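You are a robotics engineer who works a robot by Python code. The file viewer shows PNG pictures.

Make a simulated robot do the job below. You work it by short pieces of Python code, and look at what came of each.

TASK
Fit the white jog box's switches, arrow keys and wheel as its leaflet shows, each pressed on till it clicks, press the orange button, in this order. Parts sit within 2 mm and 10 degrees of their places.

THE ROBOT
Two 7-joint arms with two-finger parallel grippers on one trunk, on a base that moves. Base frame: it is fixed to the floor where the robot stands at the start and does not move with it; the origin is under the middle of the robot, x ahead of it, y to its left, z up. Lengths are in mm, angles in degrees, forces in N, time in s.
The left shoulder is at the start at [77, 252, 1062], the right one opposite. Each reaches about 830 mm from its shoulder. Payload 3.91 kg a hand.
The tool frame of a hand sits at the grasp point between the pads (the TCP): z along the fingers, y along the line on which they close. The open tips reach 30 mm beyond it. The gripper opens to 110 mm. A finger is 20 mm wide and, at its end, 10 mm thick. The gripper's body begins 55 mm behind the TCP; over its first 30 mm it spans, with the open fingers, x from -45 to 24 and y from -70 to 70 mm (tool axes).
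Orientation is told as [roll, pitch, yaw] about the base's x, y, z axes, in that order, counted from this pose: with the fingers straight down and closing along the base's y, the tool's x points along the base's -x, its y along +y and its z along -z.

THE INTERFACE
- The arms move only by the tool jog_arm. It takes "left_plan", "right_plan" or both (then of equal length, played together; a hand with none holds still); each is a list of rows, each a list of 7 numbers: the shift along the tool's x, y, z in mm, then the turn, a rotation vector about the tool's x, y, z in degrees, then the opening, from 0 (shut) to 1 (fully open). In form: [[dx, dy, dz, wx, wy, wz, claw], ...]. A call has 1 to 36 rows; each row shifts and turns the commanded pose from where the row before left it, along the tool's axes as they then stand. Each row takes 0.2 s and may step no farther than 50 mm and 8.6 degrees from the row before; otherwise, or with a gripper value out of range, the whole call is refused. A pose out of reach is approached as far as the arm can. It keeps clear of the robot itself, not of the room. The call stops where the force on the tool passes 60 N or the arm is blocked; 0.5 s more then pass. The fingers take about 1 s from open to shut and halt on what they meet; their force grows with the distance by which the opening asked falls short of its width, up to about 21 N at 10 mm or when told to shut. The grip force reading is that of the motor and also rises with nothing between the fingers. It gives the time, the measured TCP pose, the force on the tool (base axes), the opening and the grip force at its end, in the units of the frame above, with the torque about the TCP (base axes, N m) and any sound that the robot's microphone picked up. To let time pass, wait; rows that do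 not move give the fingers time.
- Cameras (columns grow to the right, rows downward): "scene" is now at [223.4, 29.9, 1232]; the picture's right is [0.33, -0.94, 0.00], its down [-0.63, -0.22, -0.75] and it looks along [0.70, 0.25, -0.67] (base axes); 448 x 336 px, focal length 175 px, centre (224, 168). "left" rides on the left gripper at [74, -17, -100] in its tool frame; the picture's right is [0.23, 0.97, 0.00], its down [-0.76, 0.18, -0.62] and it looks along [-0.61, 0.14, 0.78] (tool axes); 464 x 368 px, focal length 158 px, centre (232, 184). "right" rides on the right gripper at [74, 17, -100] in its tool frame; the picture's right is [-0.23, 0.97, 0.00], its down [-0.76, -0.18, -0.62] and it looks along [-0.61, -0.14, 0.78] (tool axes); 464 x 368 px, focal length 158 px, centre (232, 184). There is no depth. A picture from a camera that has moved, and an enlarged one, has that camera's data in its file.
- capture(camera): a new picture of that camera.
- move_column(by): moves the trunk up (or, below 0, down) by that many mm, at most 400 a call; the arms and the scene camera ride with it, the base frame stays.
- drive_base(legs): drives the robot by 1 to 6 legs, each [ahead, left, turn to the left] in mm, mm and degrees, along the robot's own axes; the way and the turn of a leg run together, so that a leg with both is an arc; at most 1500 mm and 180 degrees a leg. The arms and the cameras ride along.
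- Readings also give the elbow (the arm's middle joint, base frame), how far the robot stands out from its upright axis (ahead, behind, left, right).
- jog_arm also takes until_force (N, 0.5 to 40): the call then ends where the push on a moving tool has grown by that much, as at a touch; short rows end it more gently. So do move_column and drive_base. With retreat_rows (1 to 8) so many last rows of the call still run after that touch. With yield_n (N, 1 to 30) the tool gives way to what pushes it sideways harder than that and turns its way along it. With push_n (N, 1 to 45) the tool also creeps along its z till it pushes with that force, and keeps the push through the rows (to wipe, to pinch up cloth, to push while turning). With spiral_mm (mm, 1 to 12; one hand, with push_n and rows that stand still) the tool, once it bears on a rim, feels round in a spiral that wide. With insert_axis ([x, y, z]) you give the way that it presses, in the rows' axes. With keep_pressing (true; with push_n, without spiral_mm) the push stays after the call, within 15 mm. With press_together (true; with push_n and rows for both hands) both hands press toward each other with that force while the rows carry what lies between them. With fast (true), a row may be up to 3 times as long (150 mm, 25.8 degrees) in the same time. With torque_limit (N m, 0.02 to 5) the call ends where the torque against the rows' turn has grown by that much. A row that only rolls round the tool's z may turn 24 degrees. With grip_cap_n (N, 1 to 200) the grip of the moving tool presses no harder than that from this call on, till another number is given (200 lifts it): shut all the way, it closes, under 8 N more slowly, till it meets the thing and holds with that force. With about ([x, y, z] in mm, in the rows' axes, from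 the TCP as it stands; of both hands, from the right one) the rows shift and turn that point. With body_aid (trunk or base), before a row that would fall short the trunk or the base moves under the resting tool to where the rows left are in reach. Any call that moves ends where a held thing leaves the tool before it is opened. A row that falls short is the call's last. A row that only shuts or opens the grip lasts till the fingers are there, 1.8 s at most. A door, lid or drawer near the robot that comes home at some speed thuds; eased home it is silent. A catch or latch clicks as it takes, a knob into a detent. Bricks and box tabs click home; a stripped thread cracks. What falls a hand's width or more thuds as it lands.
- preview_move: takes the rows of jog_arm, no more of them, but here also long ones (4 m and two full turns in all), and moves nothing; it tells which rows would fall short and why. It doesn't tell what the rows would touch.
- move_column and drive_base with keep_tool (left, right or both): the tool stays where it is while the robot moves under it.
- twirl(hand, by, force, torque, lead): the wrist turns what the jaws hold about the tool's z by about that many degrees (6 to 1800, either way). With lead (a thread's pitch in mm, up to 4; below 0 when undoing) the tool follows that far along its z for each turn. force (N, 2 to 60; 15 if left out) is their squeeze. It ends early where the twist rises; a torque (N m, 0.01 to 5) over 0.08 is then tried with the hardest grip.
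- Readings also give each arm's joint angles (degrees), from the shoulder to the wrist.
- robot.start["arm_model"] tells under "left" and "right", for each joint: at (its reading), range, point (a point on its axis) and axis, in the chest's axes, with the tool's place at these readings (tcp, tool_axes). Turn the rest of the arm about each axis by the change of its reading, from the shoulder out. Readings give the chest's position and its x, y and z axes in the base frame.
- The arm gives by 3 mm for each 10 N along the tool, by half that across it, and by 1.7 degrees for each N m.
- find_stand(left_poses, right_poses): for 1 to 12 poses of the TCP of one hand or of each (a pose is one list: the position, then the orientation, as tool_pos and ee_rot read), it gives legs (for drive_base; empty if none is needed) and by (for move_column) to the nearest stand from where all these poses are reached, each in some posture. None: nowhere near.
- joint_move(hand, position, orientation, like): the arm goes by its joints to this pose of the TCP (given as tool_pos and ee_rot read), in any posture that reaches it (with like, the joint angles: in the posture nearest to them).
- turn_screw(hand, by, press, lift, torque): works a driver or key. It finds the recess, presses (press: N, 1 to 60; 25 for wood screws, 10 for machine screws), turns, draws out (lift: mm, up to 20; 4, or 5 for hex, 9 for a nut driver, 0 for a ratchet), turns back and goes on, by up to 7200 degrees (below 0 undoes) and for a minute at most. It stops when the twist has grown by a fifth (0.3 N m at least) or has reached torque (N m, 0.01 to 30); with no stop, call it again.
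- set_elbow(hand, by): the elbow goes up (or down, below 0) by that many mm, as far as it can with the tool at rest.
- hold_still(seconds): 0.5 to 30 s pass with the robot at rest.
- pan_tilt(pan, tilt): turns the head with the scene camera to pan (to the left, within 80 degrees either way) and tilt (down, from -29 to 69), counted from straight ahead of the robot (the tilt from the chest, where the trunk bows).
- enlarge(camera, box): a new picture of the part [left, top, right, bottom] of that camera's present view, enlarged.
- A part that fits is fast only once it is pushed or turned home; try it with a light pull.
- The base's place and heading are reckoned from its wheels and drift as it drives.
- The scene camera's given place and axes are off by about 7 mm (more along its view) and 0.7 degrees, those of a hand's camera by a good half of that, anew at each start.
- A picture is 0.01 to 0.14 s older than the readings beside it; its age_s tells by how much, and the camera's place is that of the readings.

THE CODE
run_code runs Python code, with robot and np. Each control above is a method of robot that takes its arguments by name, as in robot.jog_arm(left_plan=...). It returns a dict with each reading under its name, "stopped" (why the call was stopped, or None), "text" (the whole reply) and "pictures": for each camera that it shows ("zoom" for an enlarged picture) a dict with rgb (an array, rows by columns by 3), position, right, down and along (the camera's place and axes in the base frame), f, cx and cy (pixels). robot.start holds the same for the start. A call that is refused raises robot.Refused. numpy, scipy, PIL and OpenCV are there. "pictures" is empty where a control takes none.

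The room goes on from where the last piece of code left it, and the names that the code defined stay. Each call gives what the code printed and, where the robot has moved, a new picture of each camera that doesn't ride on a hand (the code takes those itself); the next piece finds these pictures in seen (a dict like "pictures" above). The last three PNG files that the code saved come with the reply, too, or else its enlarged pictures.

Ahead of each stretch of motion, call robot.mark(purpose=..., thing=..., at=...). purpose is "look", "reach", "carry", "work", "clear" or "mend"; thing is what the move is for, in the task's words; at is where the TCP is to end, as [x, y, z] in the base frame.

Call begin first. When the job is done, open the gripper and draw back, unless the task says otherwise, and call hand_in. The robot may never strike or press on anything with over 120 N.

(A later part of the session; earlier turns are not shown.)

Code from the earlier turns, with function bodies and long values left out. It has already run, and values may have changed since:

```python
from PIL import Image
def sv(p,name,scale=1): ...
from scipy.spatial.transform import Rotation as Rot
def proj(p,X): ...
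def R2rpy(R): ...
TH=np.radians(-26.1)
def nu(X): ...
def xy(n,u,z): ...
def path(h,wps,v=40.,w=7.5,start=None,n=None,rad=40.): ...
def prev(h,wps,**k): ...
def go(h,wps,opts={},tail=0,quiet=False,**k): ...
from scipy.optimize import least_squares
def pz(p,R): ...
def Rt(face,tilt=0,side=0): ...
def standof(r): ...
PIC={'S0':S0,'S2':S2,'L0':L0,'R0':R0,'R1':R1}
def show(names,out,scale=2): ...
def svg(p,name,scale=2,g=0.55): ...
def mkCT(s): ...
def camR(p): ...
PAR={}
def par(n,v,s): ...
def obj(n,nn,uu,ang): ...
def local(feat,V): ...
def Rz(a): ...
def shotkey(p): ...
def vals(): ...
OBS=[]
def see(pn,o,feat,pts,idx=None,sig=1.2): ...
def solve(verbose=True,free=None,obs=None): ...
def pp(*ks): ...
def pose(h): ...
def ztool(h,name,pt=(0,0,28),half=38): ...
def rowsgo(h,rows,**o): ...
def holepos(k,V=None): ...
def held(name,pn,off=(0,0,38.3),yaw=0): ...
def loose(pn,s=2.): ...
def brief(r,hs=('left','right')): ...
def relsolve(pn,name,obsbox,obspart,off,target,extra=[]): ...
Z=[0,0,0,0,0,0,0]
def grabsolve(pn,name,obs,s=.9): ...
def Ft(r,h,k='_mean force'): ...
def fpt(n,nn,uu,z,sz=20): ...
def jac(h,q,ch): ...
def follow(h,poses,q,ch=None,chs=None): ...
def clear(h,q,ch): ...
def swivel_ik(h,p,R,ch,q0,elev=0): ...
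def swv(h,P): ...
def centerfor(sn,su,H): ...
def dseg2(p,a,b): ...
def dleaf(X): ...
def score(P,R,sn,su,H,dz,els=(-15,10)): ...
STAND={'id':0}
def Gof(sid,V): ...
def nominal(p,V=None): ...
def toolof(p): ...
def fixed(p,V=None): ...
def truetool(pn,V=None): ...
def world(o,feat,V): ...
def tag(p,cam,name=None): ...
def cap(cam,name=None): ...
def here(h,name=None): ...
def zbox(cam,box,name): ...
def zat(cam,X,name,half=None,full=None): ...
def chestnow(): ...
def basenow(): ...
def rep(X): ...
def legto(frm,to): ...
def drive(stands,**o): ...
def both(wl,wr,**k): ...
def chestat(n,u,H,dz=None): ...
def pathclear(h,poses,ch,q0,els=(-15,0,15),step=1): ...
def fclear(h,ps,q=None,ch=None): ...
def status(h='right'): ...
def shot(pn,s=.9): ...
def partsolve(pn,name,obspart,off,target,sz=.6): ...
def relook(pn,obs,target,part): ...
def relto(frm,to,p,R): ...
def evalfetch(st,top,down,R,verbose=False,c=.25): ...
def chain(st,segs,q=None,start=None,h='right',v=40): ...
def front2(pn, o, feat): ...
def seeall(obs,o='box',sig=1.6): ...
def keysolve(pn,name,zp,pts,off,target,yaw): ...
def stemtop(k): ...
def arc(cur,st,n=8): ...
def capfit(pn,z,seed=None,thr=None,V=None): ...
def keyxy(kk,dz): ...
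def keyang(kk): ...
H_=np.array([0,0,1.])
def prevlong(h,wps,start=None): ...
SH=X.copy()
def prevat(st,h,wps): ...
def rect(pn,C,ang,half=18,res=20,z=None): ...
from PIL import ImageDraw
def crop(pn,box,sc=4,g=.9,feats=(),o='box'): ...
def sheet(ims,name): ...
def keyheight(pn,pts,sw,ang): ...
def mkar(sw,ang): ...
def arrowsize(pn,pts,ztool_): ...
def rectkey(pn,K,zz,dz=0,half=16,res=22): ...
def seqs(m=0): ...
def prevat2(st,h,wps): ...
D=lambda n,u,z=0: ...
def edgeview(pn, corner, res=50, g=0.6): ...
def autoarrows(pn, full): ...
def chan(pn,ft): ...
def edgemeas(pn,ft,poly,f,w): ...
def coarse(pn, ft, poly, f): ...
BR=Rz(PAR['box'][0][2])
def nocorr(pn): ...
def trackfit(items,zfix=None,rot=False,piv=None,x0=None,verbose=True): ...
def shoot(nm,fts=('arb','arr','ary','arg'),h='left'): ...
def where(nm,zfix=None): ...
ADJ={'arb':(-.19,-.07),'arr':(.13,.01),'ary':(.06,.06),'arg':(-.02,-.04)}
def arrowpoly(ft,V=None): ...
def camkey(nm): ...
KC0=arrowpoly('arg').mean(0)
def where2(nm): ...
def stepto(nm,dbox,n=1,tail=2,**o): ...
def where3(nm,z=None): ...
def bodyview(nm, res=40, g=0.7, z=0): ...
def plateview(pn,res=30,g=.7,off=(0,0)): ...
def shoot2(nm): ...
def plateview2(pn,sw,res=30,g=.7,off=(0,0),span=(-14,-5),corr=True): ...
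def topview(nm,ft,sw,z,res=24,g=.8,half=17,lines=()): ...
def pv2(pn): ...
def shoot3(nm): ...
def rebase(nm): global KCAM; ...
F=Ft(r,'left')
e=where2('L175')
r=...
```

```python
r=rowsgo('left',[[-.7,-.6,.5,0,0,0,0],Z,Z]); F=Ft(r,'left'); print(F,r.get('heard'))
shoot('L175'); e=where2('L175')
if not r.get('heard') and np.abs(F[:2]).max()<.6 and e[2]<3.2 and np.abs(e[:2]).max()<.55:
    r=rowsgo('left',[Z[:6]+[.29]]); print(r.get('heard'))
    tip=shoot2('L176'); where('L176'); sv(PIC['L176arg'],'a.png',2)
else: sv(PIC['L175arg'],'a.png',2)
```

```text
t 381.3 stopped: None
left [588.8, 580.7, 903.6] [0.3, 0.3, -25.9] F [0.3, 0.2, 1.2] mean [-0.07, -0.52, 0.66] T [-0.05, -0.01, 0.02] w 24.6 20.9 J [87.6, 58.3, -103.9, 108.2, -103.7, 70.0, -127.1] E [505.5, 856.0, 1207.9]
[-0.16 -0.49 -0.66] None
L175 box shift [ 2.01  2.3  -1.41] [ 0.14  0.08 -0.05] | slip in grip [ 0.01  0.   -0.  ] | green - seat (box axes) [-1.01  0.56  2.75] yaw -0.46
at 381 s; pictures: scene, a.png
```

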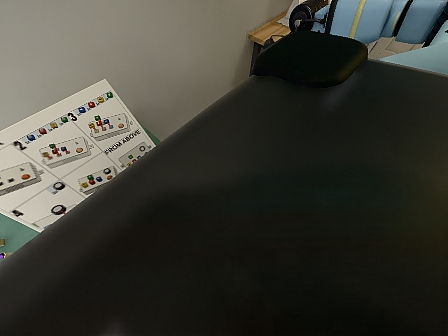

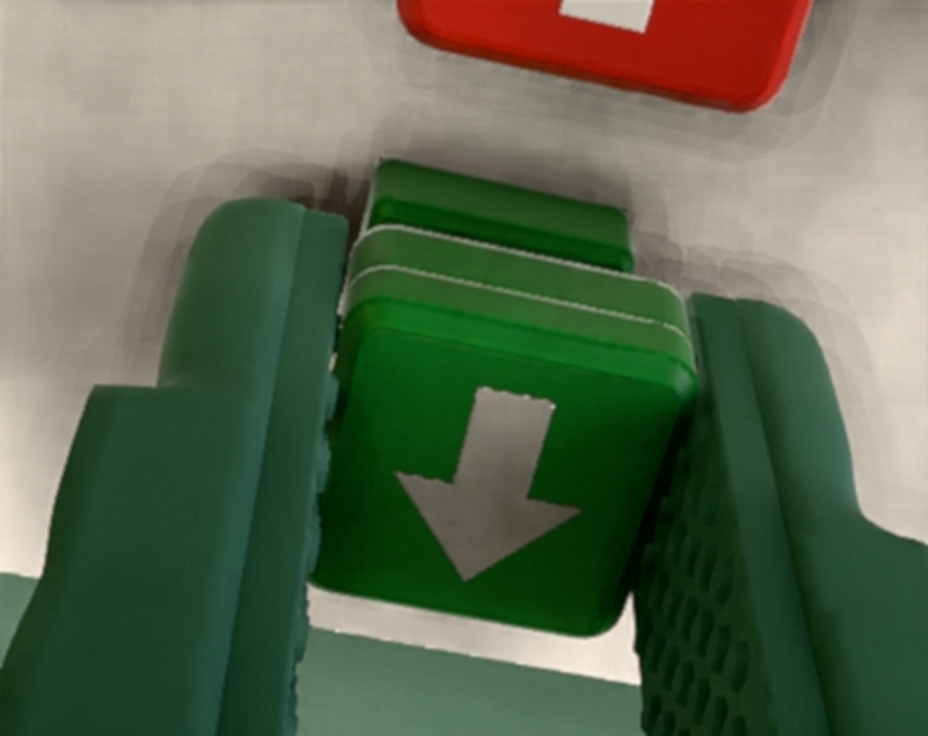

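```python
r=rowsgo('left',[[-.65,-.5,0,0,0,0,0],Z,Z]); F=Ft(r,'left'); print(F,r.get('heard'))
shoot('L175'); e=where2('L175'); sv(PIC['L175arg'],'a.png',2)
```

```text
t 382.0 stopped: None
left [589.3, 579.2, 905.3] [0.4, 0.3, -25.9] F [0.0, 0.3, -0.5] mean [-0.27, -0.02, 0.24] T [0.01, -0.02, 0.01] w 24.6 21.0 J [87.6, 58.1, -103.9, 108.0, -103.7, 70.1, -127.0] E [507.3, 854.4, 1207.2]
[ 0.24 -0.13 -0.24] None
L175 box shift [ 2.88  2.57 -2.42] [0.17 0.02 0.01] | slip in grip [0.   0.01 0.  ] | green - seat (box axes) [-0.39 -0.14  2.83] yaw -0.47
at 382 s; pictures: scene, a.png
```

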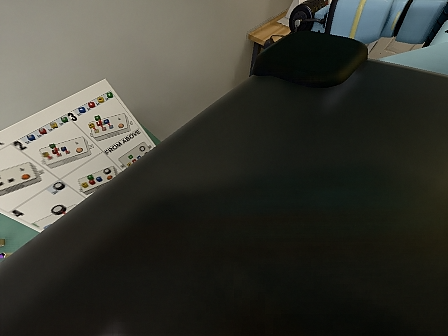

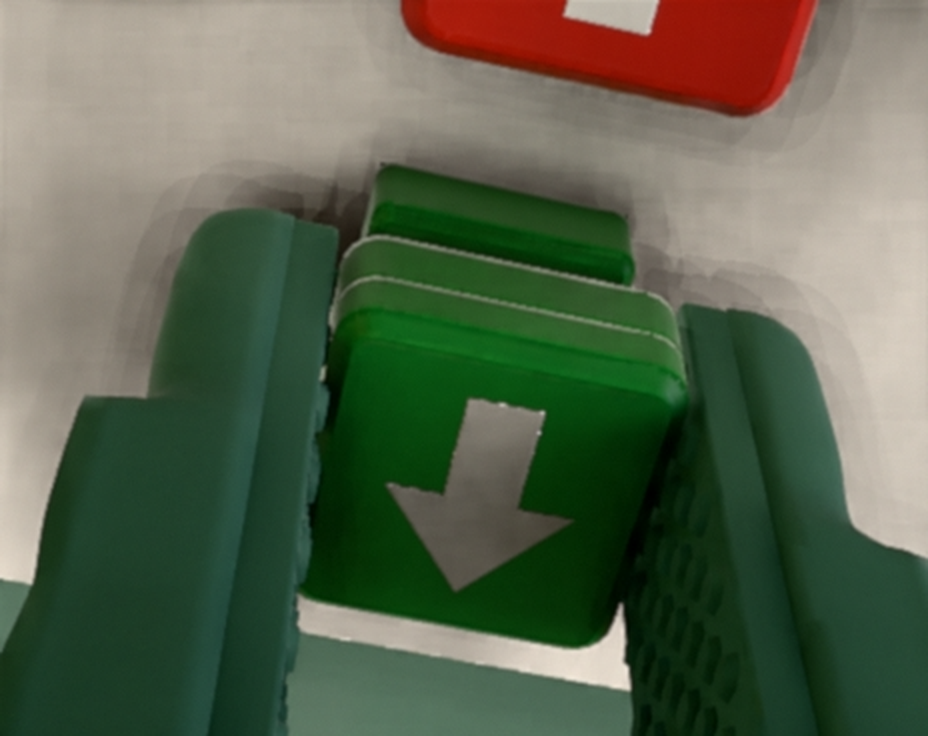

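```python
r=rowsgo('left',[[-.25,0,1.5,0,0,0,0],Z,Z]); F=Ft(r,'left'); print(F,r.get('heard'))
shoot('L175'); e=where2('L175')
if not r.get('heard') and np.abs(F[:2]).max()<.6 and e[2]<2.4 and np.abs(e[:2]).max()<.6:
    r=rowsgo('left',[Z[:6]+[.29]]); print(r.get('heard'))
    tip=shoot2('L176'); where('L176'); sv(PIC['L176arg'],'a.png',2)
else: sv(PIC['L175arg'],'a.png',2)
```

```text
t 382.7 stopped: None
left [590.6, 578.9, 902.5] [0.4, 0.3, -25.9] F [0.5, 1.4, -0.4] mean [0.34, 0.8, 0.47] T [0.05, -0.01, 0.0] w 24.6 21.8 J [87.4, 57.9, -103.9, 107.7, -103.8, 70.0, -127.0] E [506.9, 853.3, 1204.7]
[ 0.05  0.87 -0.46] None
L175 box shift [ 2.16  0.36 -1.08] [-0.01  0.03 -0.05] | slip in grip [ 0.01  0.01 -0.  ] | green - seat (box axes) [ 0.19 -0.69  1.05] yaw -0.44
at 383 s; pictures: scene, a.png
```

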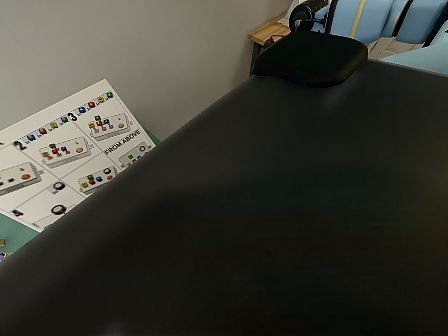

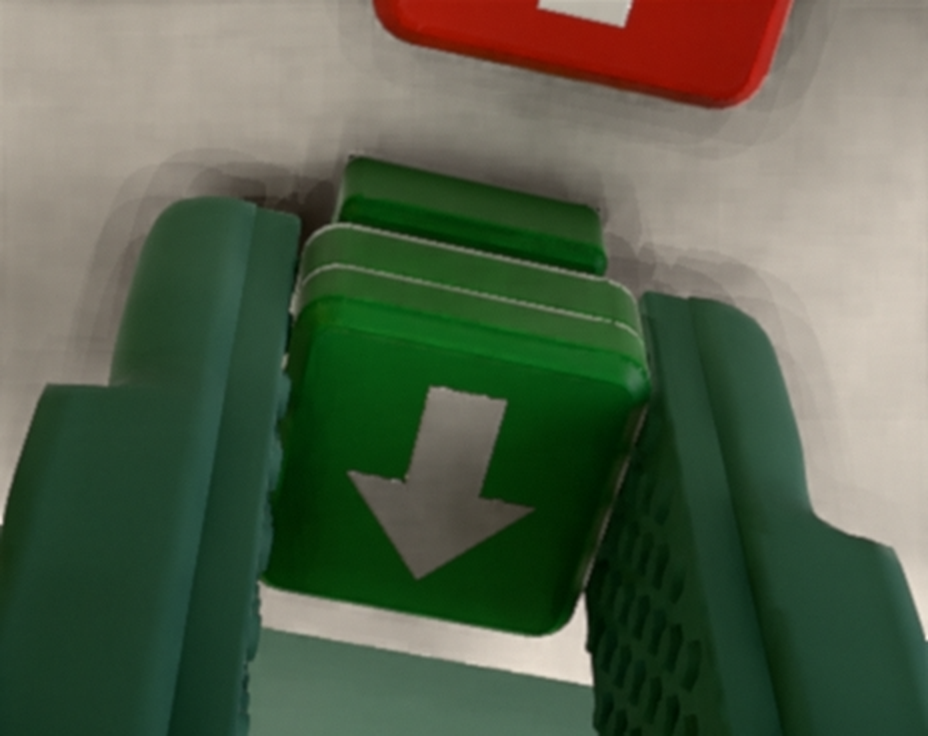

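```python
r=rowsgo('left',[[0,.7,0,0,0,0,0],Z,Z]); F=Ft(r,'left'); print(F,r.get('heard'))
shoot('L175'); e=where2('L175')
if not r.get('heard') and np.abs(F[:2]).max()<.6 and e[2]<2.4 and np.abs(e[:2]).max()<.6:
    r=rowsgo('left',[Z[:6]+[.29]]); print(r.get('heard'))
    tip=shoot2('L176'); where('L176'); sv(PIC['L176arg'],'a.png',2)
else: sv(PIC['L175arg'],'a.png',2)
```

```text
t 383.5 stopped: None
left [589.1, 579.6, 902.3] [0.3, 0.3, -25.9] F [-1.0, -0.7, 1.2] mean [-0.1, 0.03, 0.36] T [0.0, 0.01, -0.01] w 24.6 20.8 J [87.4, 58.0, -103.9, 107.7, -103.8, 69.9, -127.1] E [501.6, 853.3, 1205.4]
[ 0.1  -0.01 -0.36] None
L175 box shift [ 2.28  1.96 -1.44] [ 0.15  0.05 -0.07] | slip in grip [ 0.01  0.   -0.  ] | green - seat (box axes) [ 0.17 -0.12  0.53] yaw -0.46
t 384.3 stopped: None
left [589.2, 579.8, 902.4] [0.3, 0.3, -25.9] F [0.4, 0.5, -0.1] mean [-0.25, -0.23, 0.06] T [-0.02, 0.0, 0.0] w 31.3 0.0 J [87.4, 58.0, -103.9, 107.7, -103.8, 69.9, -127.1] E [501.6, 853.3, 1205.4]
None
L176 fingertips - key top (box axes) [  0.41   0.19 -15.2 ]
['arb', 'arr', 'ary'] shift [ 2.3   1.87 -1.46] rot [ 0.16  0.06 -0.06] dil -0.07 n 331 rms 0.3
['arg'] shift [ 2.78  2.03 -0.61] rot [ 0.01 -0.02 -0.37] dil 0.18 n 80 rms 0.25
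L176 green - true place (box axes: x away from camera, y left) [0.48 0.16 0.85] yaw -0.3
at 384 s; pictures: scene, a.png
```

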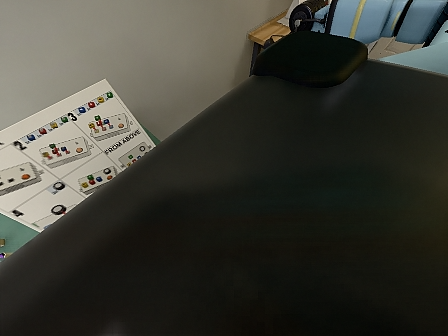

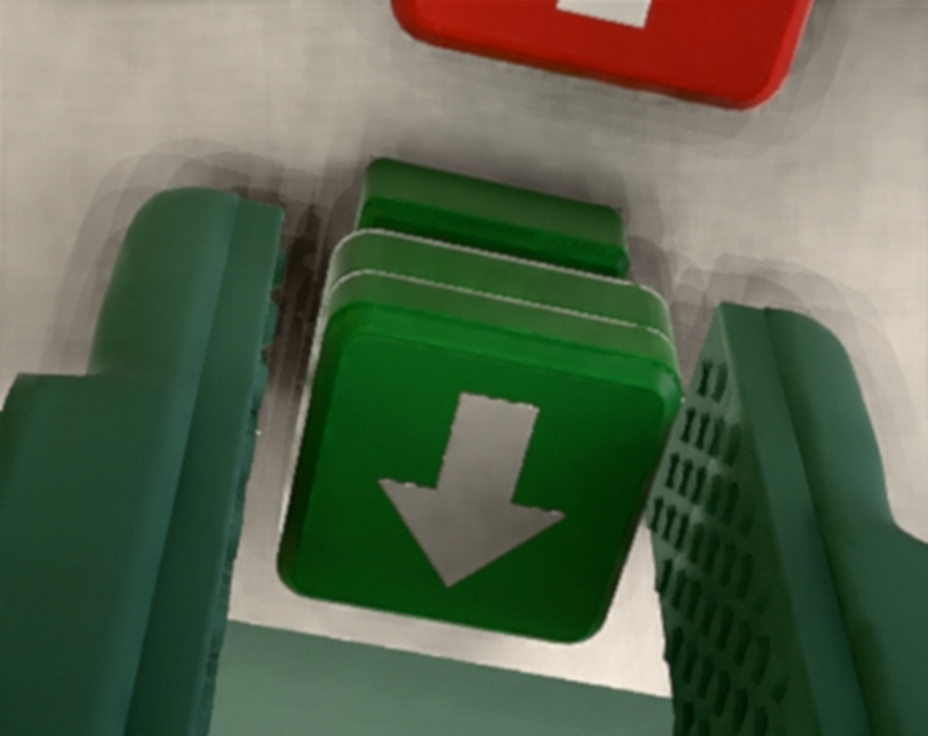

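```python
CORN=np.array([9.66,-15.85,30.])
def boxrows(steps,R0,cl):
    rows=[]; R=R0.copy()
    for dbox,rot in steps:
        rows.append([*(R.T@(BR@np.array(dbox,float))),*rot,cl]); R=R@Rot.from_rotvec(rot,degrees=True).as_matrix()
    return rows
def shoot4(nm):
    shoot(nm); f=PIC[nm+'_full']; zat('left',holepos('g')+H_*20+BR[:,0]*-3,nm+'arg',38.7,f)
    xf,pv=trackfit([(nm+ft,ft) for ft in ('arb','arr','ary')],piv=KC0,verbose=False)
    tp,R=toolof(PIC[nm+'arg']); tip=BR.T@(tp+R@CORN-KC0)-xf[:3]; print(nm,'corner - key top (box axes)',tip.round(2),'tool z in box',(BR.T@R[:,2]).round(3)); return tip,R
tip,R=shoot4('L176')
robot.mark(purpose='reach',thing='green arrow key',at=rep(KC0+H_*33+BR@np.array([7,18,0])))
dl=np.array([-.4,1.1,5.2])-tip
rows=boxrows([((0,0,dl[2]/2),(0,0,0)),((0,0,dl[2]/2),(0,0,0)),((dl[0]/2,dl[1]/2,0),(1.5,-2,0)),((dl[0]/2,dl[1]/2,0),(1.5,-2,0)),((0,0,-1.6),(0,0,0)),((0,0,0),(0,0,0))],R,.29)
r=rowsgo('left',rows,about=list(CORN)); print(Ft(r,'left','_contact_force'),r.get('heard'))
tip,R=shoot4('L177'); sv(PIC['L177arg'],'a.png',2)
```

```text
L176 corner - key top (box axes) [ -9.38 -15.58 -15.26] tool z in box [-0.    0.01 -1.  ]
t 385.6 stopped: None
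left [603.5, 592.0, 922.3] [-2.8, -4.3, -25.7] F [-0.2, -0.2, -0.1] mean None T [-0.03, 0.02, -0.03] w 31.3 0.1 J [88.1, 63.3, -102.0, 109.9, -104.0, 66.6, -130.4] E [492.3, 878.7, 1214.6]
[ 0.1  -0.26  0.11] None
L177 corner - key top (box axes) [-0.31  0.64  4.5 ] tool z in box [ 0.07 -0.05 -1.  ]
at 386 s; pictures: scene, a.png
```

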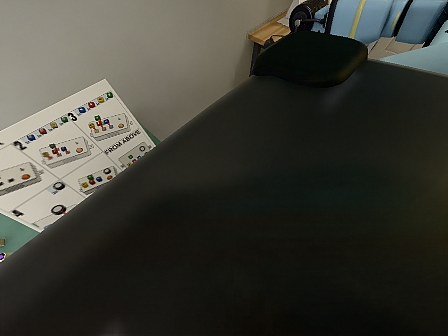

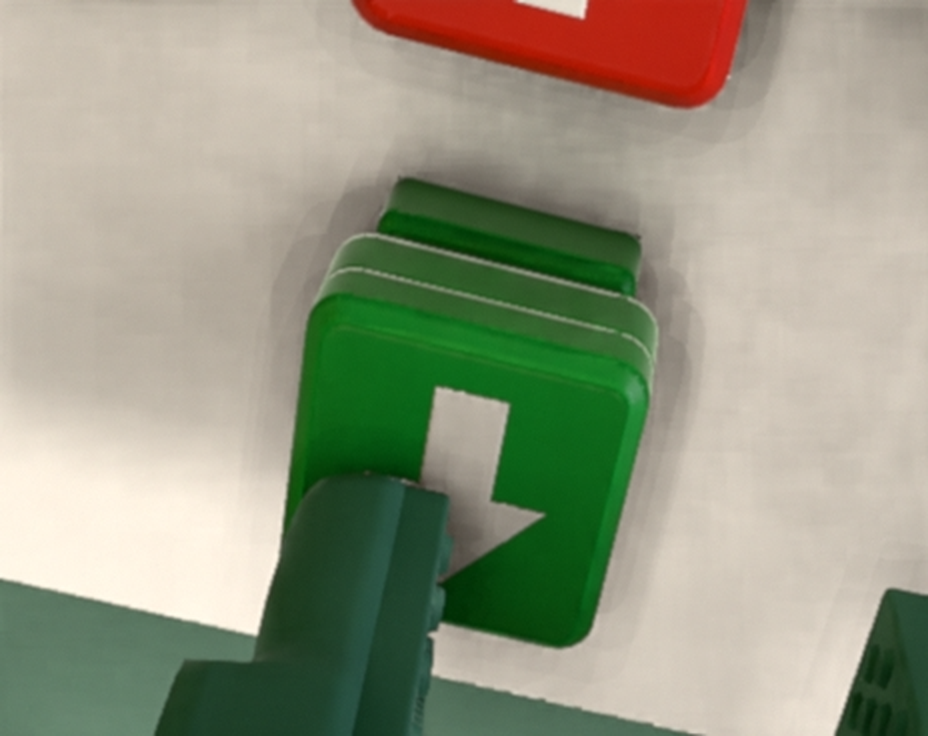

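```python
robot.mark(purpose='work',thing='green arrow key',at=rep(KC0+H_*27+BR@np.array([7,18,0])))
Z9=Z[:6]+[.29]
def keyxy(nm,z):
    # the key's place from the arrow's edges that the finger leaves free
    global edgemeas
    em=edgemeas
    def em2(pn,ft,poly,f,w):
        o=em(pn,ft,poly,f,w)
        if ft!='arg': return o
        c_=poly.mean(0); return [a for a in o if (BR.T@(a[2]-c_))[1]>2 or (BR.T@(a[2]-c_))[0]<-2]
    edgemeas=em2
    try:
        xf,pv=trackfit([(nm+ft,ft) for ft in ('arb','arr','ary')],piv=KC0,verbose=False)
        f=nocorr(nm+'arg'); x=np.r_[xf[:3]+[0,0,z],0,0,0,0]; P0=arrowpoly('arg')
        for w in (7,4,3):
            M_=edgemeas(nm+'arg','arg',P0+BR@x[:3],f,w); x0=x[:2].copy()
            s=least_squares(lambda v:[(proj(f,X+BR@np.r_[v-x0,0])-p)@n for a,b,X,n,p in M_],x0,loss='soft_l1'); x[:2]=s.x
        print(nm,'key xy',(x[:2]-xf[:2]).round(2),'n',len(M_),'rms',s.fun.std().round(2)); return x[:2]-xf[:2]
    finally: edgemeas=em
keyxy('L177',1.1)
r=rowsgo('left',boxrows([((0,0,-2),(0,0,0))]*3,R,.29)+[Z9]*4); F=BR.T@np.array(r['left_mean force']); print('F box',F,r.get('heard'))
tip,R=shoot4('L178'); keyxy('L178',tip[2]-1.3); sv(PIC['L178arg'],'a.png',2)
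```

```text
L177 key xy [0.26 0.14] n 50 rms 0.19
t 387.1 stopped: None
left [603.4, 592.5, 913.9] [-2.8, -4.2, -25.7] F [-1.2, -0.1, 1.6] mean [-0.17, -0.14, 1.27] T [-0.01, 0.06, 0.01] w 31.6 0.0 J [87.4, 62.9, -102.2, 109.3, -104.4, 65.9, -130.4] E [493.0, 877.2, 1214.3]
  >> heard: snap
F box [-0.09 -0.2   1.27] snap
L178 corner - key top (box axes) [-0.38  0.35 -2.34] tool z in box [ 0.07 -0.05 -1.  ]
L178 key xy [ 0.37 -0.02] n 50 rms 0.17
at 387 s; pictures: scene, a.png
```

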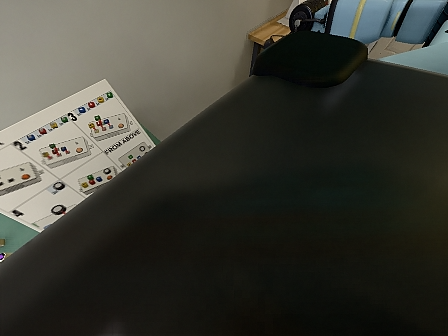

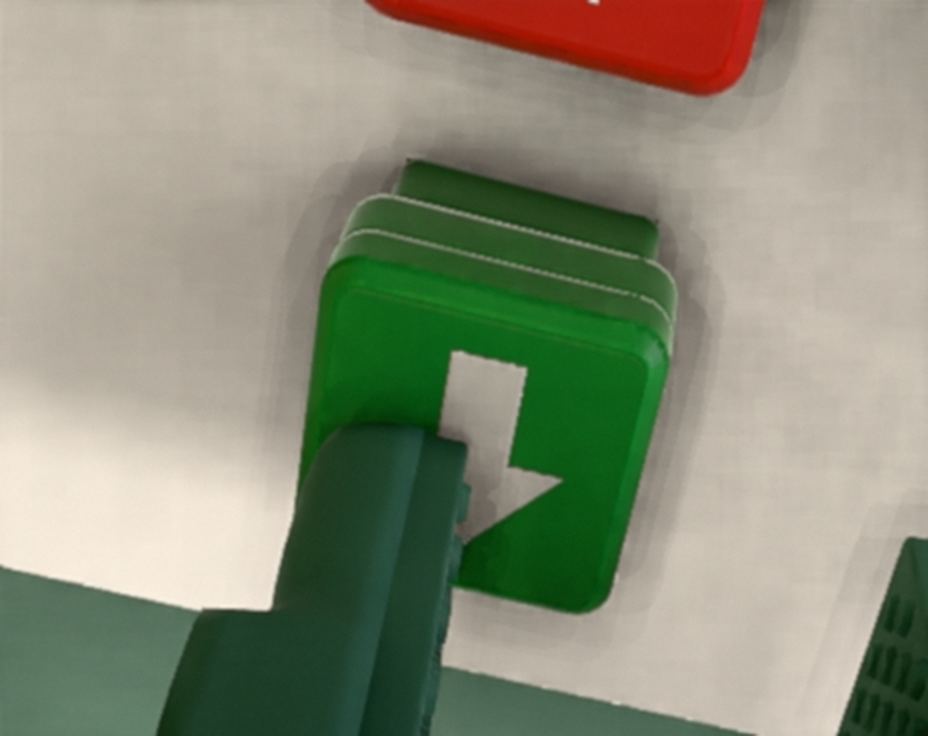

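```python
robot.mark(purpose='clear',thing='green arrow key',at=rep(KC0+H_*50+BR@np.array([7,18,0])))
r=rowsgo('left',boxrows([((0,0,3.5),(0,0,0)),((0,0,5),(0,0,0)),((0,0,14),(0,0,0))],R,.29)); print(r.get('heard'))
tip,R=shoot4('L179'); where('L179'); where('L179',0); sv(PIC['L179arg'],'a.png',2)
Image.fromarray(np.vstack([bodyview(n) for n in ['L173','L178','L179']])).save('b.png')
```

```text
t 388.1 stopped: None
left [603.6, 594.8, 937.1] [-2.8, -4.3, -25.7] F [0.3, 0.3, 0.9] mean None T [0.0, -0.03, -0.01] w 31.5 0.2 J [89.3, 64.4, -100.8, 111.0, -102.7, 68.6, -130.9] E [488.8, 882.4, 1218.8]
None
L179 corner - key top (box axes) [-0.45  2.98 20.33] tool z in box [ 0.07 -0.05 -1.  ]
['arb', 'arr', 'ary'] shift [ 2.61  1.93 -1.14] rot [ 0.07 -0.   -0.13] dil -0.05 n 301 rms 0.34
['arg'] shift [ 2.73  1.84 -1.34] rot [ 0.01 -0.01 -0.54] dil 0.24 n 73 rms 0.15
L179 green - true place (box axes: x away from camera, y left) [ 0.12 -0.09 -0.2 ] yaw -0.42
['arb', 'arr', 'ary'] shift [ 2.61  1.93 -1.14] rot [ 0.07 -0.   -0.13] dil -0.05 n 301 rms 0.34
['arg'] shift [ 2.62  1.85 -1.14] rot [ 0.01 -0.   -0.54] dil 0.21 n 73 rms 0.15
L179 green - true place (box axes: x away from camera, y left) [ 0.01 -0.08 -0.  ] yaw -0.42
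at 388 s; pictures: scene, a.png, b.png
```

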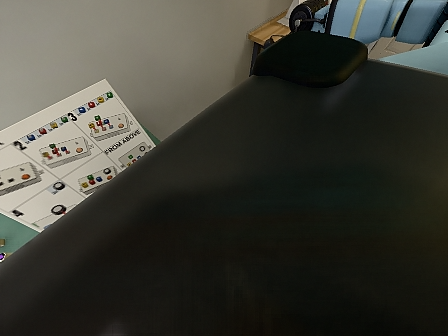

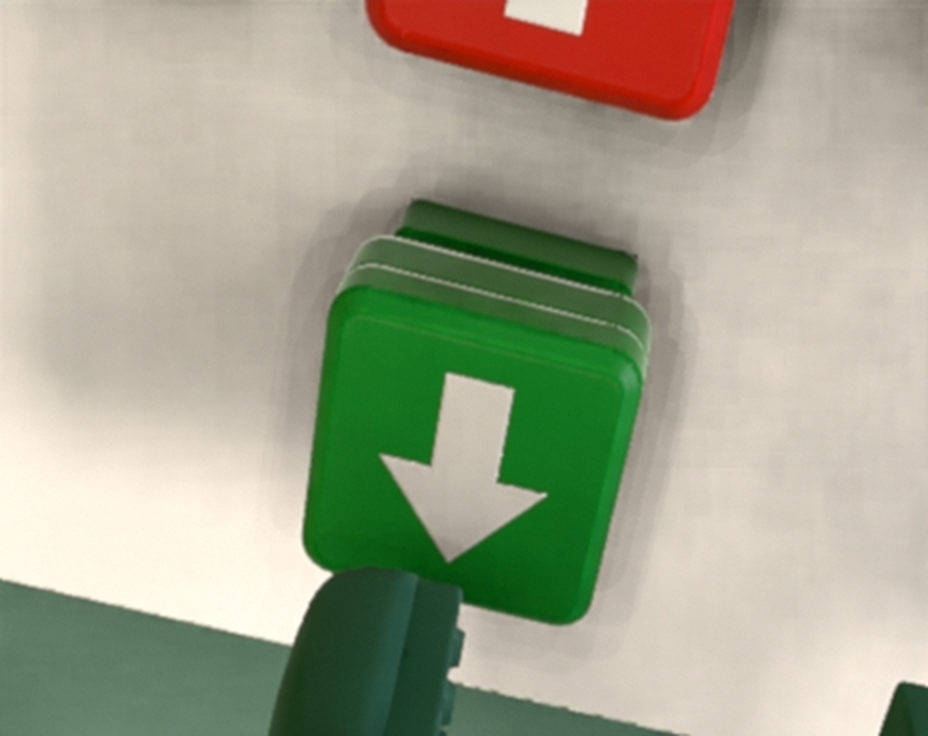

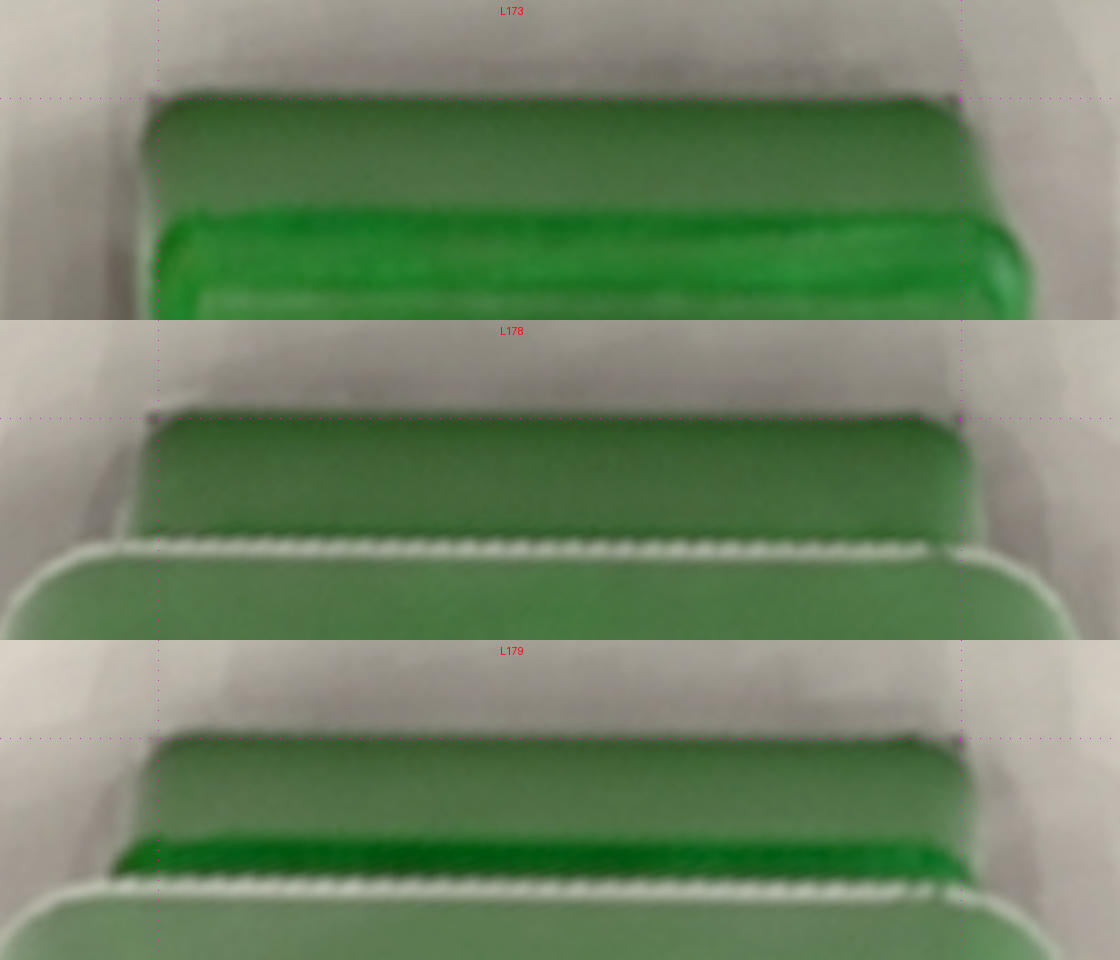

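```python
print(SH,nu(SH),basenow())
for h in ('left','right'):
    tp,R=pose(h); print(h,nu(tp),R2rpy(R))
print(STAND)
```

```text
[542.16 489.88 874.82] [170.64 418.97 874.82] (np.float64(-224.8809059274707), np.float64(212.62812662289565), np.float64(0.10194025265671058))
left [178.76 540.87 935.65] [ -2.69  -4.32 -26.09]
right [  70.   -417.18  999.44] [   0.04    0.03 -163.83]
{'id': 7}
at 388 s; pictures: none, as the robot has not moved
```

```python
cur=basenow(); p=cap('left','L180'); sv(p,'a.png',2)
W_=(-230,340,15)
tpR,RR_=pose('right'); tpL,RL_=pose('left')
for h,tp,R in (('right',tpR,RR_),('left',tpL+H_*65,RL_)):
    a,b=relto(W_,cur,tp,R); print(h,'rides to',nu(a).round(0),round(R2rpy(b)[2]-np.degrees(TH),1))
BT=xy(116.5,419,858.6+11)
for face in (0,-10,-20,-30):
    Rw=Rt(face); tgt=SH+H_*(33-16)
    wps=[(xy(110,100,1000),Rt(-70)),(xy(150,330,985),Rw),(tgt+H_*45,Rw),(tgt,Rw),(tgt+H_*60,Rw),(BT+H_*60,Rw),(BT+H_*22,Rw)]
    print(face,prevat2(W_,'right',wps))
    chain(W_,[('in',wps[:3]),('down',wps[3:4]),('btn',wps[4:])])
sheet([crop('R49w',(0,0,928,736),.8),crop('R50w',(0,0,928,736),.8)],'b.png')
```

```text
right rides to [ 217. -193.  999.] -122.8
left rides to [  76.  761. 1001.] 14.9
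0 ok
(-230, 340, 15) shoulder [-151.   99. 1255.]
    in leaf 106 tip wall 313 cam err 0.1 [  72.   17.  -80.   96. -115.   95.  -88.] [ 152.  111. 1115.]
    down leaf 86 tip wall 376 cuff err 0.0 [  69.   16.  -82.   93. -119.   90.  -90.] [ 142.  112. 1096.]
    btn leaf 89 tip wall 375 cuff err 0.1 [  67.   16.  -84.  101. -121.   92.  -82.] [ 136.  111. 1084.]
-10 ok
(-230, 340, 15) shoulder [-151.   99. 1255.]
    in leaf 106 tip wall 315 cam err 0.2 [  72.   17.  -79.   96. -115.   95.  -79.] [ 150.  111. 1112.]
    down leaf 86 tip wall 377 cuff err 0.0 [  68.   16.  -82.   93. -119.   90.  -81.] [ 141.  112. 1094.]
    btn leaf 89 tip wall 376 cuff err 0.1 [  66.   16.  -84.  102. -121.   93.  -72.] [ 134.  111. 1082.]
-20 ok
(-230, 340, 15) shoulder [-151.   99. 1255.]
    in leaf 106 tip wall 313 cam err 0.2 [  71.   16.  -79.   96. -116.   96.  -69.] [ 149.  111. 1110.]
    down leaf 86 tip wall 377 cuff err 0.0 [  68.   16.  -81.   93. -119.   91.  -71.] [ 140.  112. 1092.]
    btn leaf 89 tip wall 376 cuff err 0.1 [  66.   16.  -83.  102. -122.   93.  -62.] [ 133.  111. 1080.]
-30 ok
(-230, 340, 15) shoulder [-151.   99. 1255.]
    in leaf 106 tip wall 314 cam err 0.2 [  71.   16.  -78.   96. -116.   96.  -59.] [ 148.  112. 1108.]
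    down leaf 86 tip wall 378 cuff err 0.0 [  68.   16.  -81.   93. -120.   91.  -61.] [ 139.  112. 1090.]
    btn leaf 89 tip wall 376 cuff err 0.1 [  65.   16.  -83.  102. -122.   94.  -53.] [ 131.  111. 1077.]
at 388 s; pictures: scene, a.png, b.png
```

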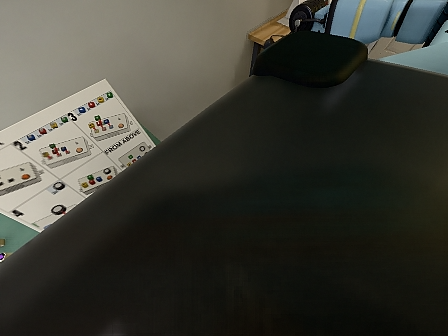

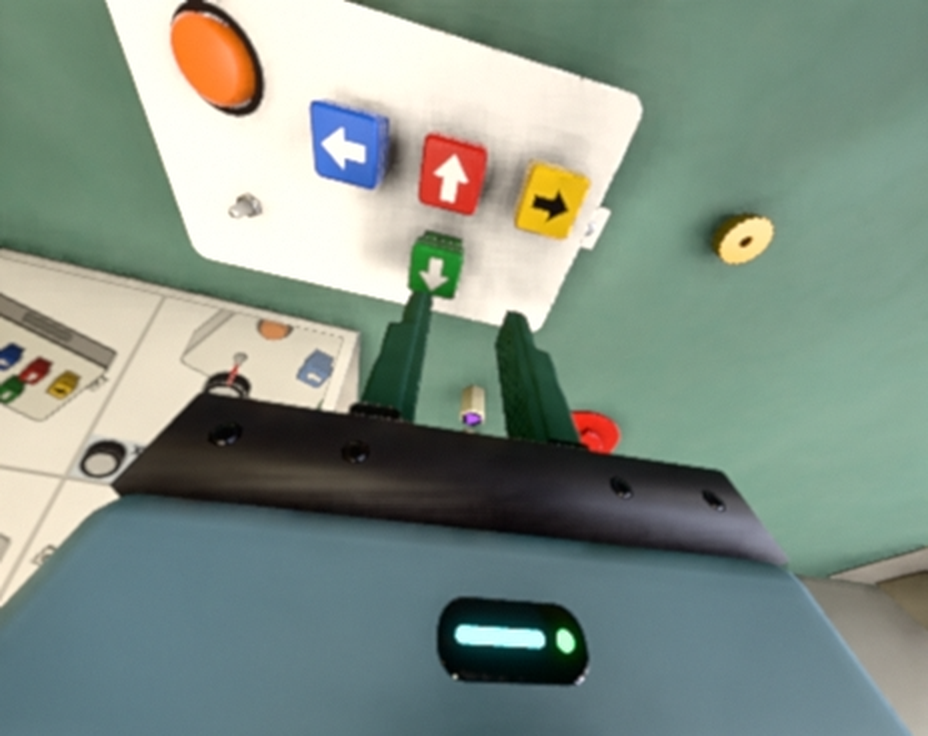

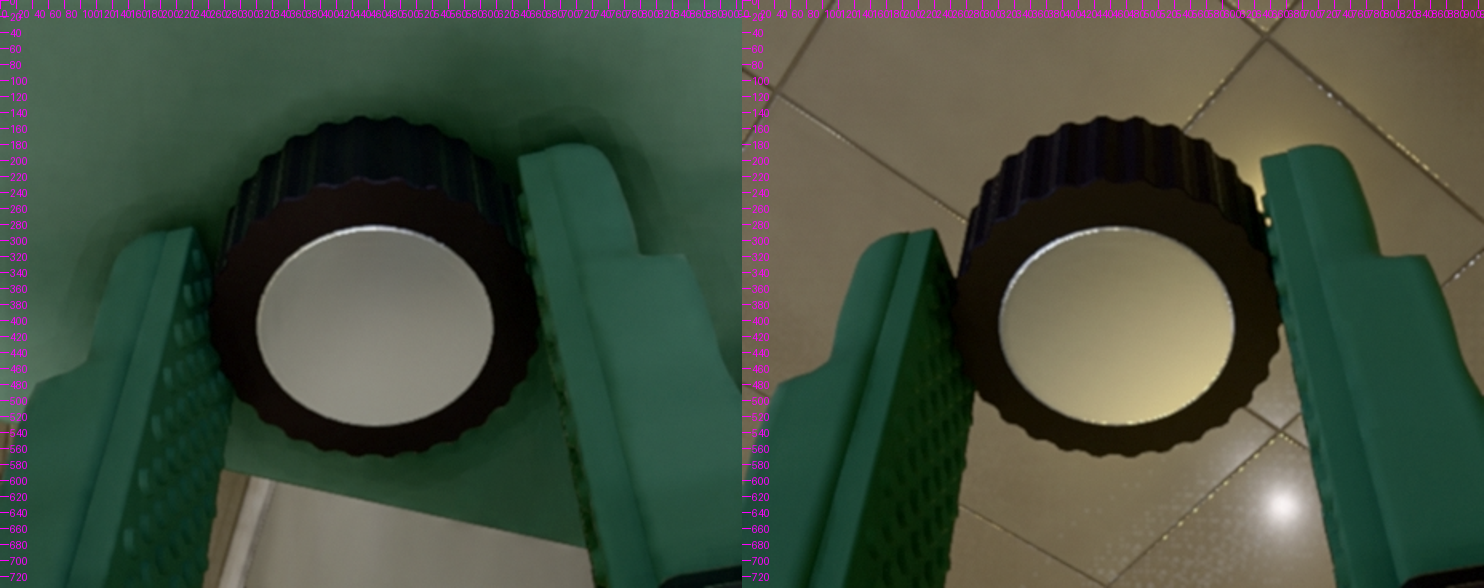

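```python
f=PIC['L179_full']
xf179,_=trackfit([('L179'+ft,ft) for ft in ('arb','arr','ary')],piv=KC0)
def boxcam(pn,xf):
    """camera of picture pn expressed in the model's frame, given the box shift xf seen from it"""
    f=nocorr(pn); Rm=Rot.from_rotvec(BR@xf[3:6],degrees=True).as_matrix()
    return dict(position=(f['position']-KC0-BR@xf[:3])@Rm+KC0,right=f['right']@Rm,down=f['down']@Rm,along=f['along']@Rm,f=f['f'],cx=f['cx'],cy=f['cy'])
zat('left',SH-H_*8+BR@xf179[:3],'L179sh',38.7,f); zat('left',BT+BR@xf179[:3],'L179bt',45,f)
def marked(pn,xf,pts,g=.9):
    im=Image.fromarray(((np.asarray(PIC[pn]['rgb'])/255.)**g*255).astype(np.uint8)).resize((928,736),Image.LANCZOS); d=ImageDraw.Draw(im); c_=boxcam(pn,xf)
    for X in pts:
        u,v=2*proj(c_,X); d.ellipse([u-2,v-2,u+2,v+2],fill=(255,0,255))
    return im
zp=holepos('g')[2]
marked('L179sh',xf179,[SH,np.r_[SH[:2],zp]]).save('a.png'); marked('L179bt',xf179,[BT,np.r_[BT[:2],zp]]).save('b.png')
print(BR.T@(SH-holepos('g')),BR.T@(BT-holepos('g')),BR.T@(boxcam('L179sh',xf179)['position']-holepos('g')))
```

```text
['arb', 'arr', 'ary'] shift [ 2.61  1.93 -1.14] rot [ 0.07 -0.   -0.13] dil -0.05 n 301 rms 0.34
[ -0.27 -99.79  16.18] [-54.41 -99.39  10.96] [-72.38   7.85 171.  ]
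at 388 s; pictures: a.png, b.png
```

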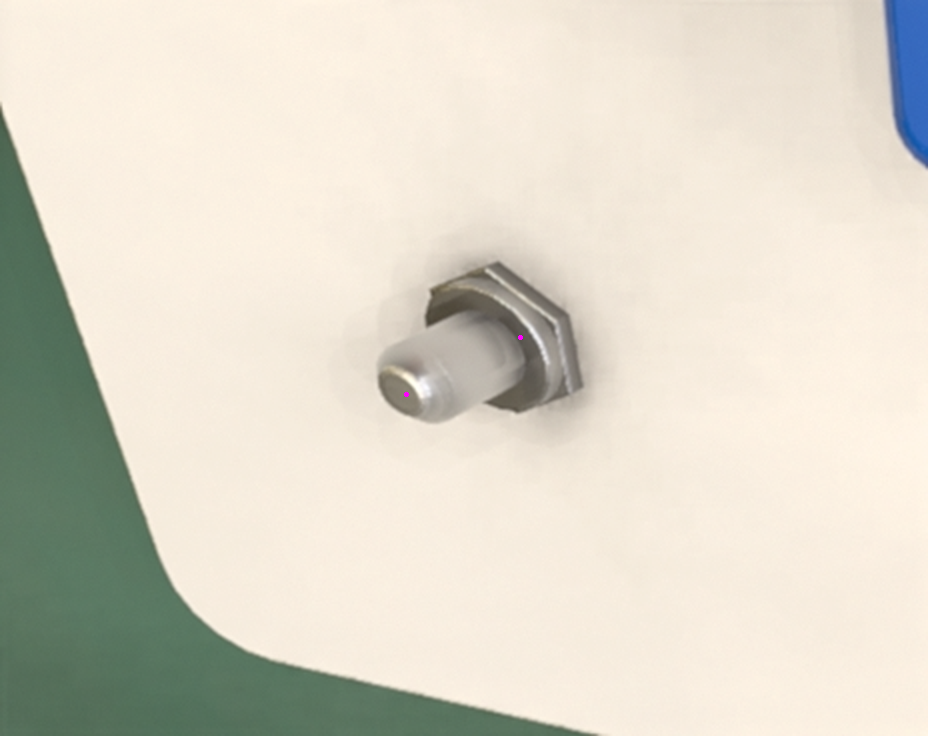

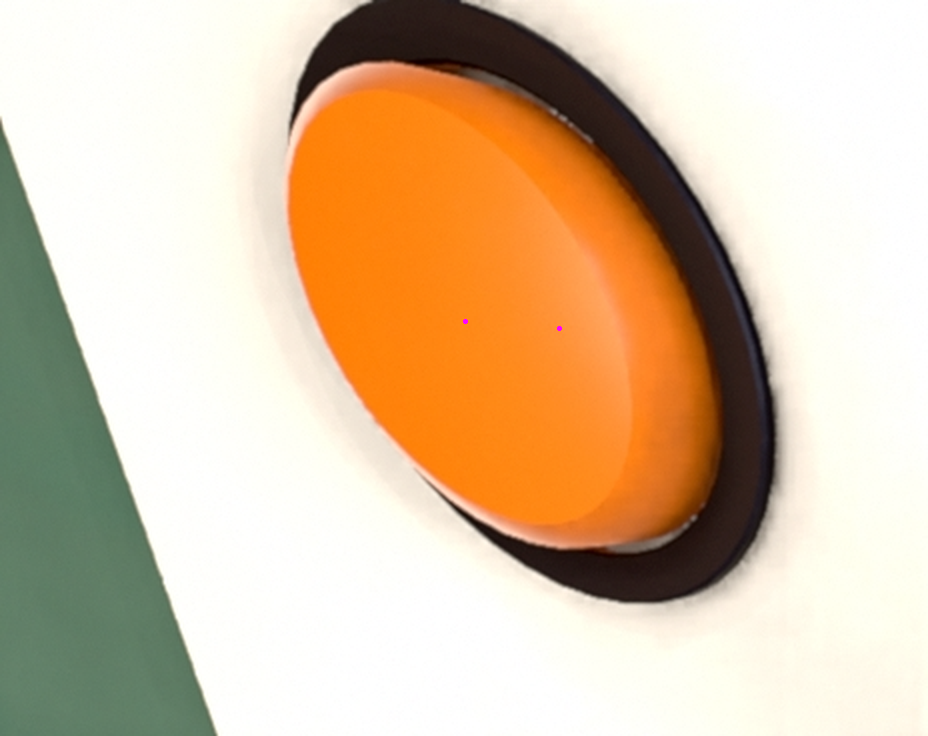

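```python
tpL,RL_=pose('left'); tgt=tpL+H_*75
robot.mark(purpose='clear',thing='green arrow key',at=rep(tgt))
r=go('left',[(tpL+H_*25,None,.4),(tgt,Rt(0),1.0)],v=32); print(r.get('heard'))
a,b=relto(W_,cur,*pose('right'))
robot.mark(purpose='carry',thing='wheel',at=rep(a))
r=drive([W_]); status('right'); status('left')
p=cap('right','R51'); sv(p,'a.png',2); p=cap('left','L181'); sv(p,'b.png',2)
```

```text
t 389.4 stopped: None
left [602.5, 594.5, 1010.1] [-0.2, 0.1, -25.8] F [-0.1, 0.0, -0.4] mean None T [-0.03, -0.01, 0.03] w 110.0 0.0 J [98.0, 63.7, -98.4, 112.1, -93.6, 81.5, -131.3] E [494.4, 880.9, 1246.1]
None
legs [[12.0, 127.0, 15.0]] -> [-231.2  337.4   15.6] None None
TCP [ 217.5 -192.6  997.9] face -122.6 leaf 191 cam wall 312 cam elbow [ -76. -230. 1272.] swivel 15
TCP [  71.9  759.6 1009.7] face 15.2 leaf 352 rail wall 491 wrist elbow [-196.  901. 1246.] swivel 5
at 391 s; pictures: scene, a.png, b.png
```

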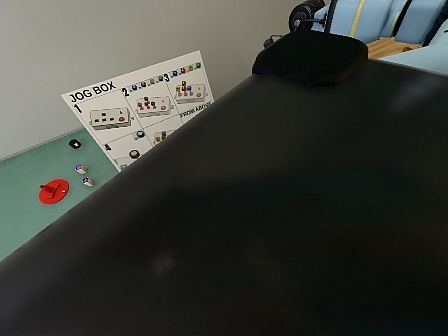

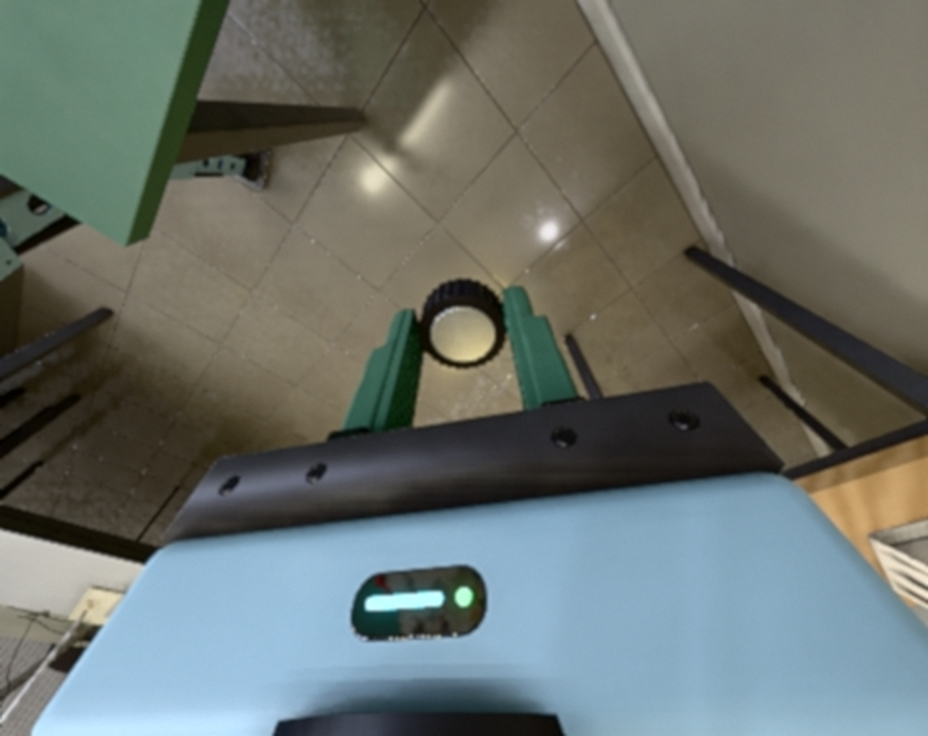

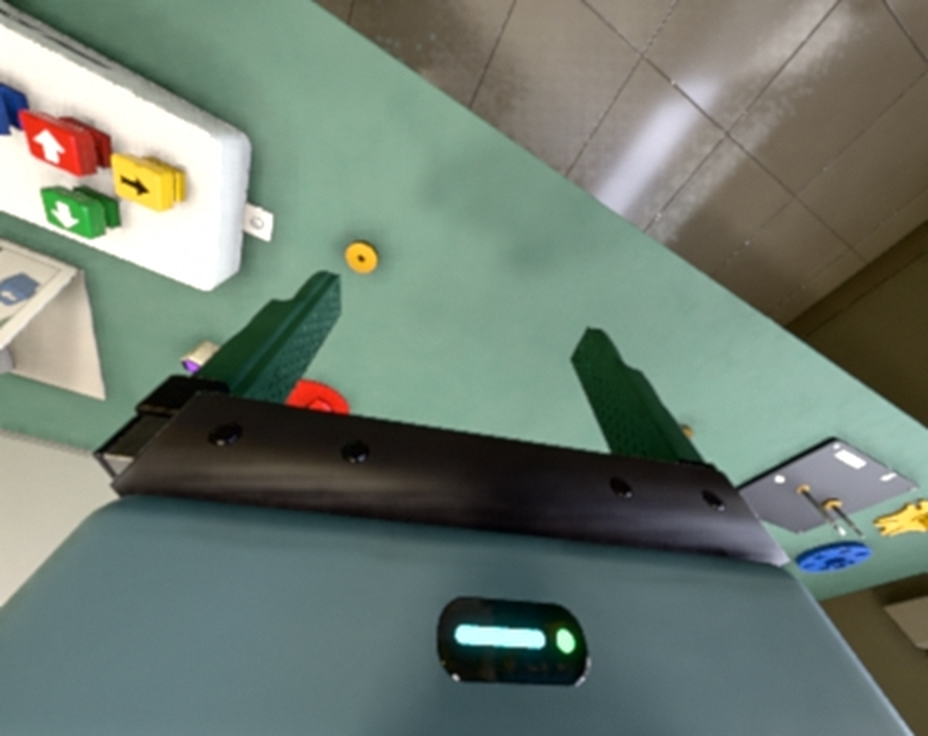

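```python
ADJ['arg']=(ADJ['arg'][0]+.01,ADJ['arg'][1]-.08)
f=PIC['L181']
for ft in ('arr','ary','arg'): zat('left',arrowpoly(ft).mean(0),'L181'+ft,38.7,f)
x181,_=trackfit([('L181'+ft,ft) for ft in ('arr','ary','arg')],piv=KC0)
def feed(nm,x,fts):
    for ft in fts:
        A=world('box',ft,vals()); A=(A-KC0)@Rot.from_rotvec(BR@x[3:6],degrees=True).as_matrix().T+KC0+BR@x[:3]
        see(nm+ft,'box',ft,2*proj(nocorr(nm+ft),A),idx=list(range(5)),sig=2)
feed('L181',x181,('arr','ary','arg'))
solve(True,free=['d_G8'],obs=[o for o in OBS if o[0].startswith('L181')]); print(PAR['d_G8'][0],basenow())
trackfit([('L181'+ft,ft) for ft in ('arr','ary','arg')],piv=KC0)
sheet([crop('L181'+ft,(0,0,928,736),.6,feats=(ft,)) for ft in ('arr','ary','arg')],'a.png')
Rw=Rt(-8); tgt=SH+H_*(33+22)
wps=[(xy(120,40,1000),Rt(-80),0),(xy(150,320,985),Rw,0),(tgt+H_*22,Rw,0),(tgt,Rw,0)]
ps=path('right',wps,v=46); q=fclear('right',ps); r=prev('right',wps,v=46)
```

```text
['arr', 'ary', 'arg'] shift [ 3.72  1.31 -1.36] rot [-0.03 -0.   -0.17] dil 0.12 n 208 rms 0.41
res px: [('L181arr', 'arr', 0.4), ('L181ary', 'ary', 0.4), ('L181arg', 'arg', 0.4)]
[-4.47  1.86 -0.14 -0.62] (np.float64(-234.0955855068777), np.float64(334.47683156575374), np.float64(15.75777149234841))
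['arr', 'ary', 'arg'] shift [ 0.34 -0.5  -0.57] rot [-0.03 -0.   -0.01] dil 0.12 n 208 rms 0.41
leaf [187, 173, 167, 172, 165, 168, 172, 171, 168, 165, 162, 159, 156, 153, 150, 146, 135, 121, 108, 103] tip 
wall [321, 340, 366, 384, 403, 419, 426, 423, 421, 419, 418, 418, 410, 403, 397, 391, 385, 379, 377, 378] cam 
end [  72.   16.  -79.   93. -116.   94.  -82.] [ 143.  112. 1109.] err 0.2 swivel -21
20 rows: every row is in reach
at 391 s; pictures: scene, a.png
```

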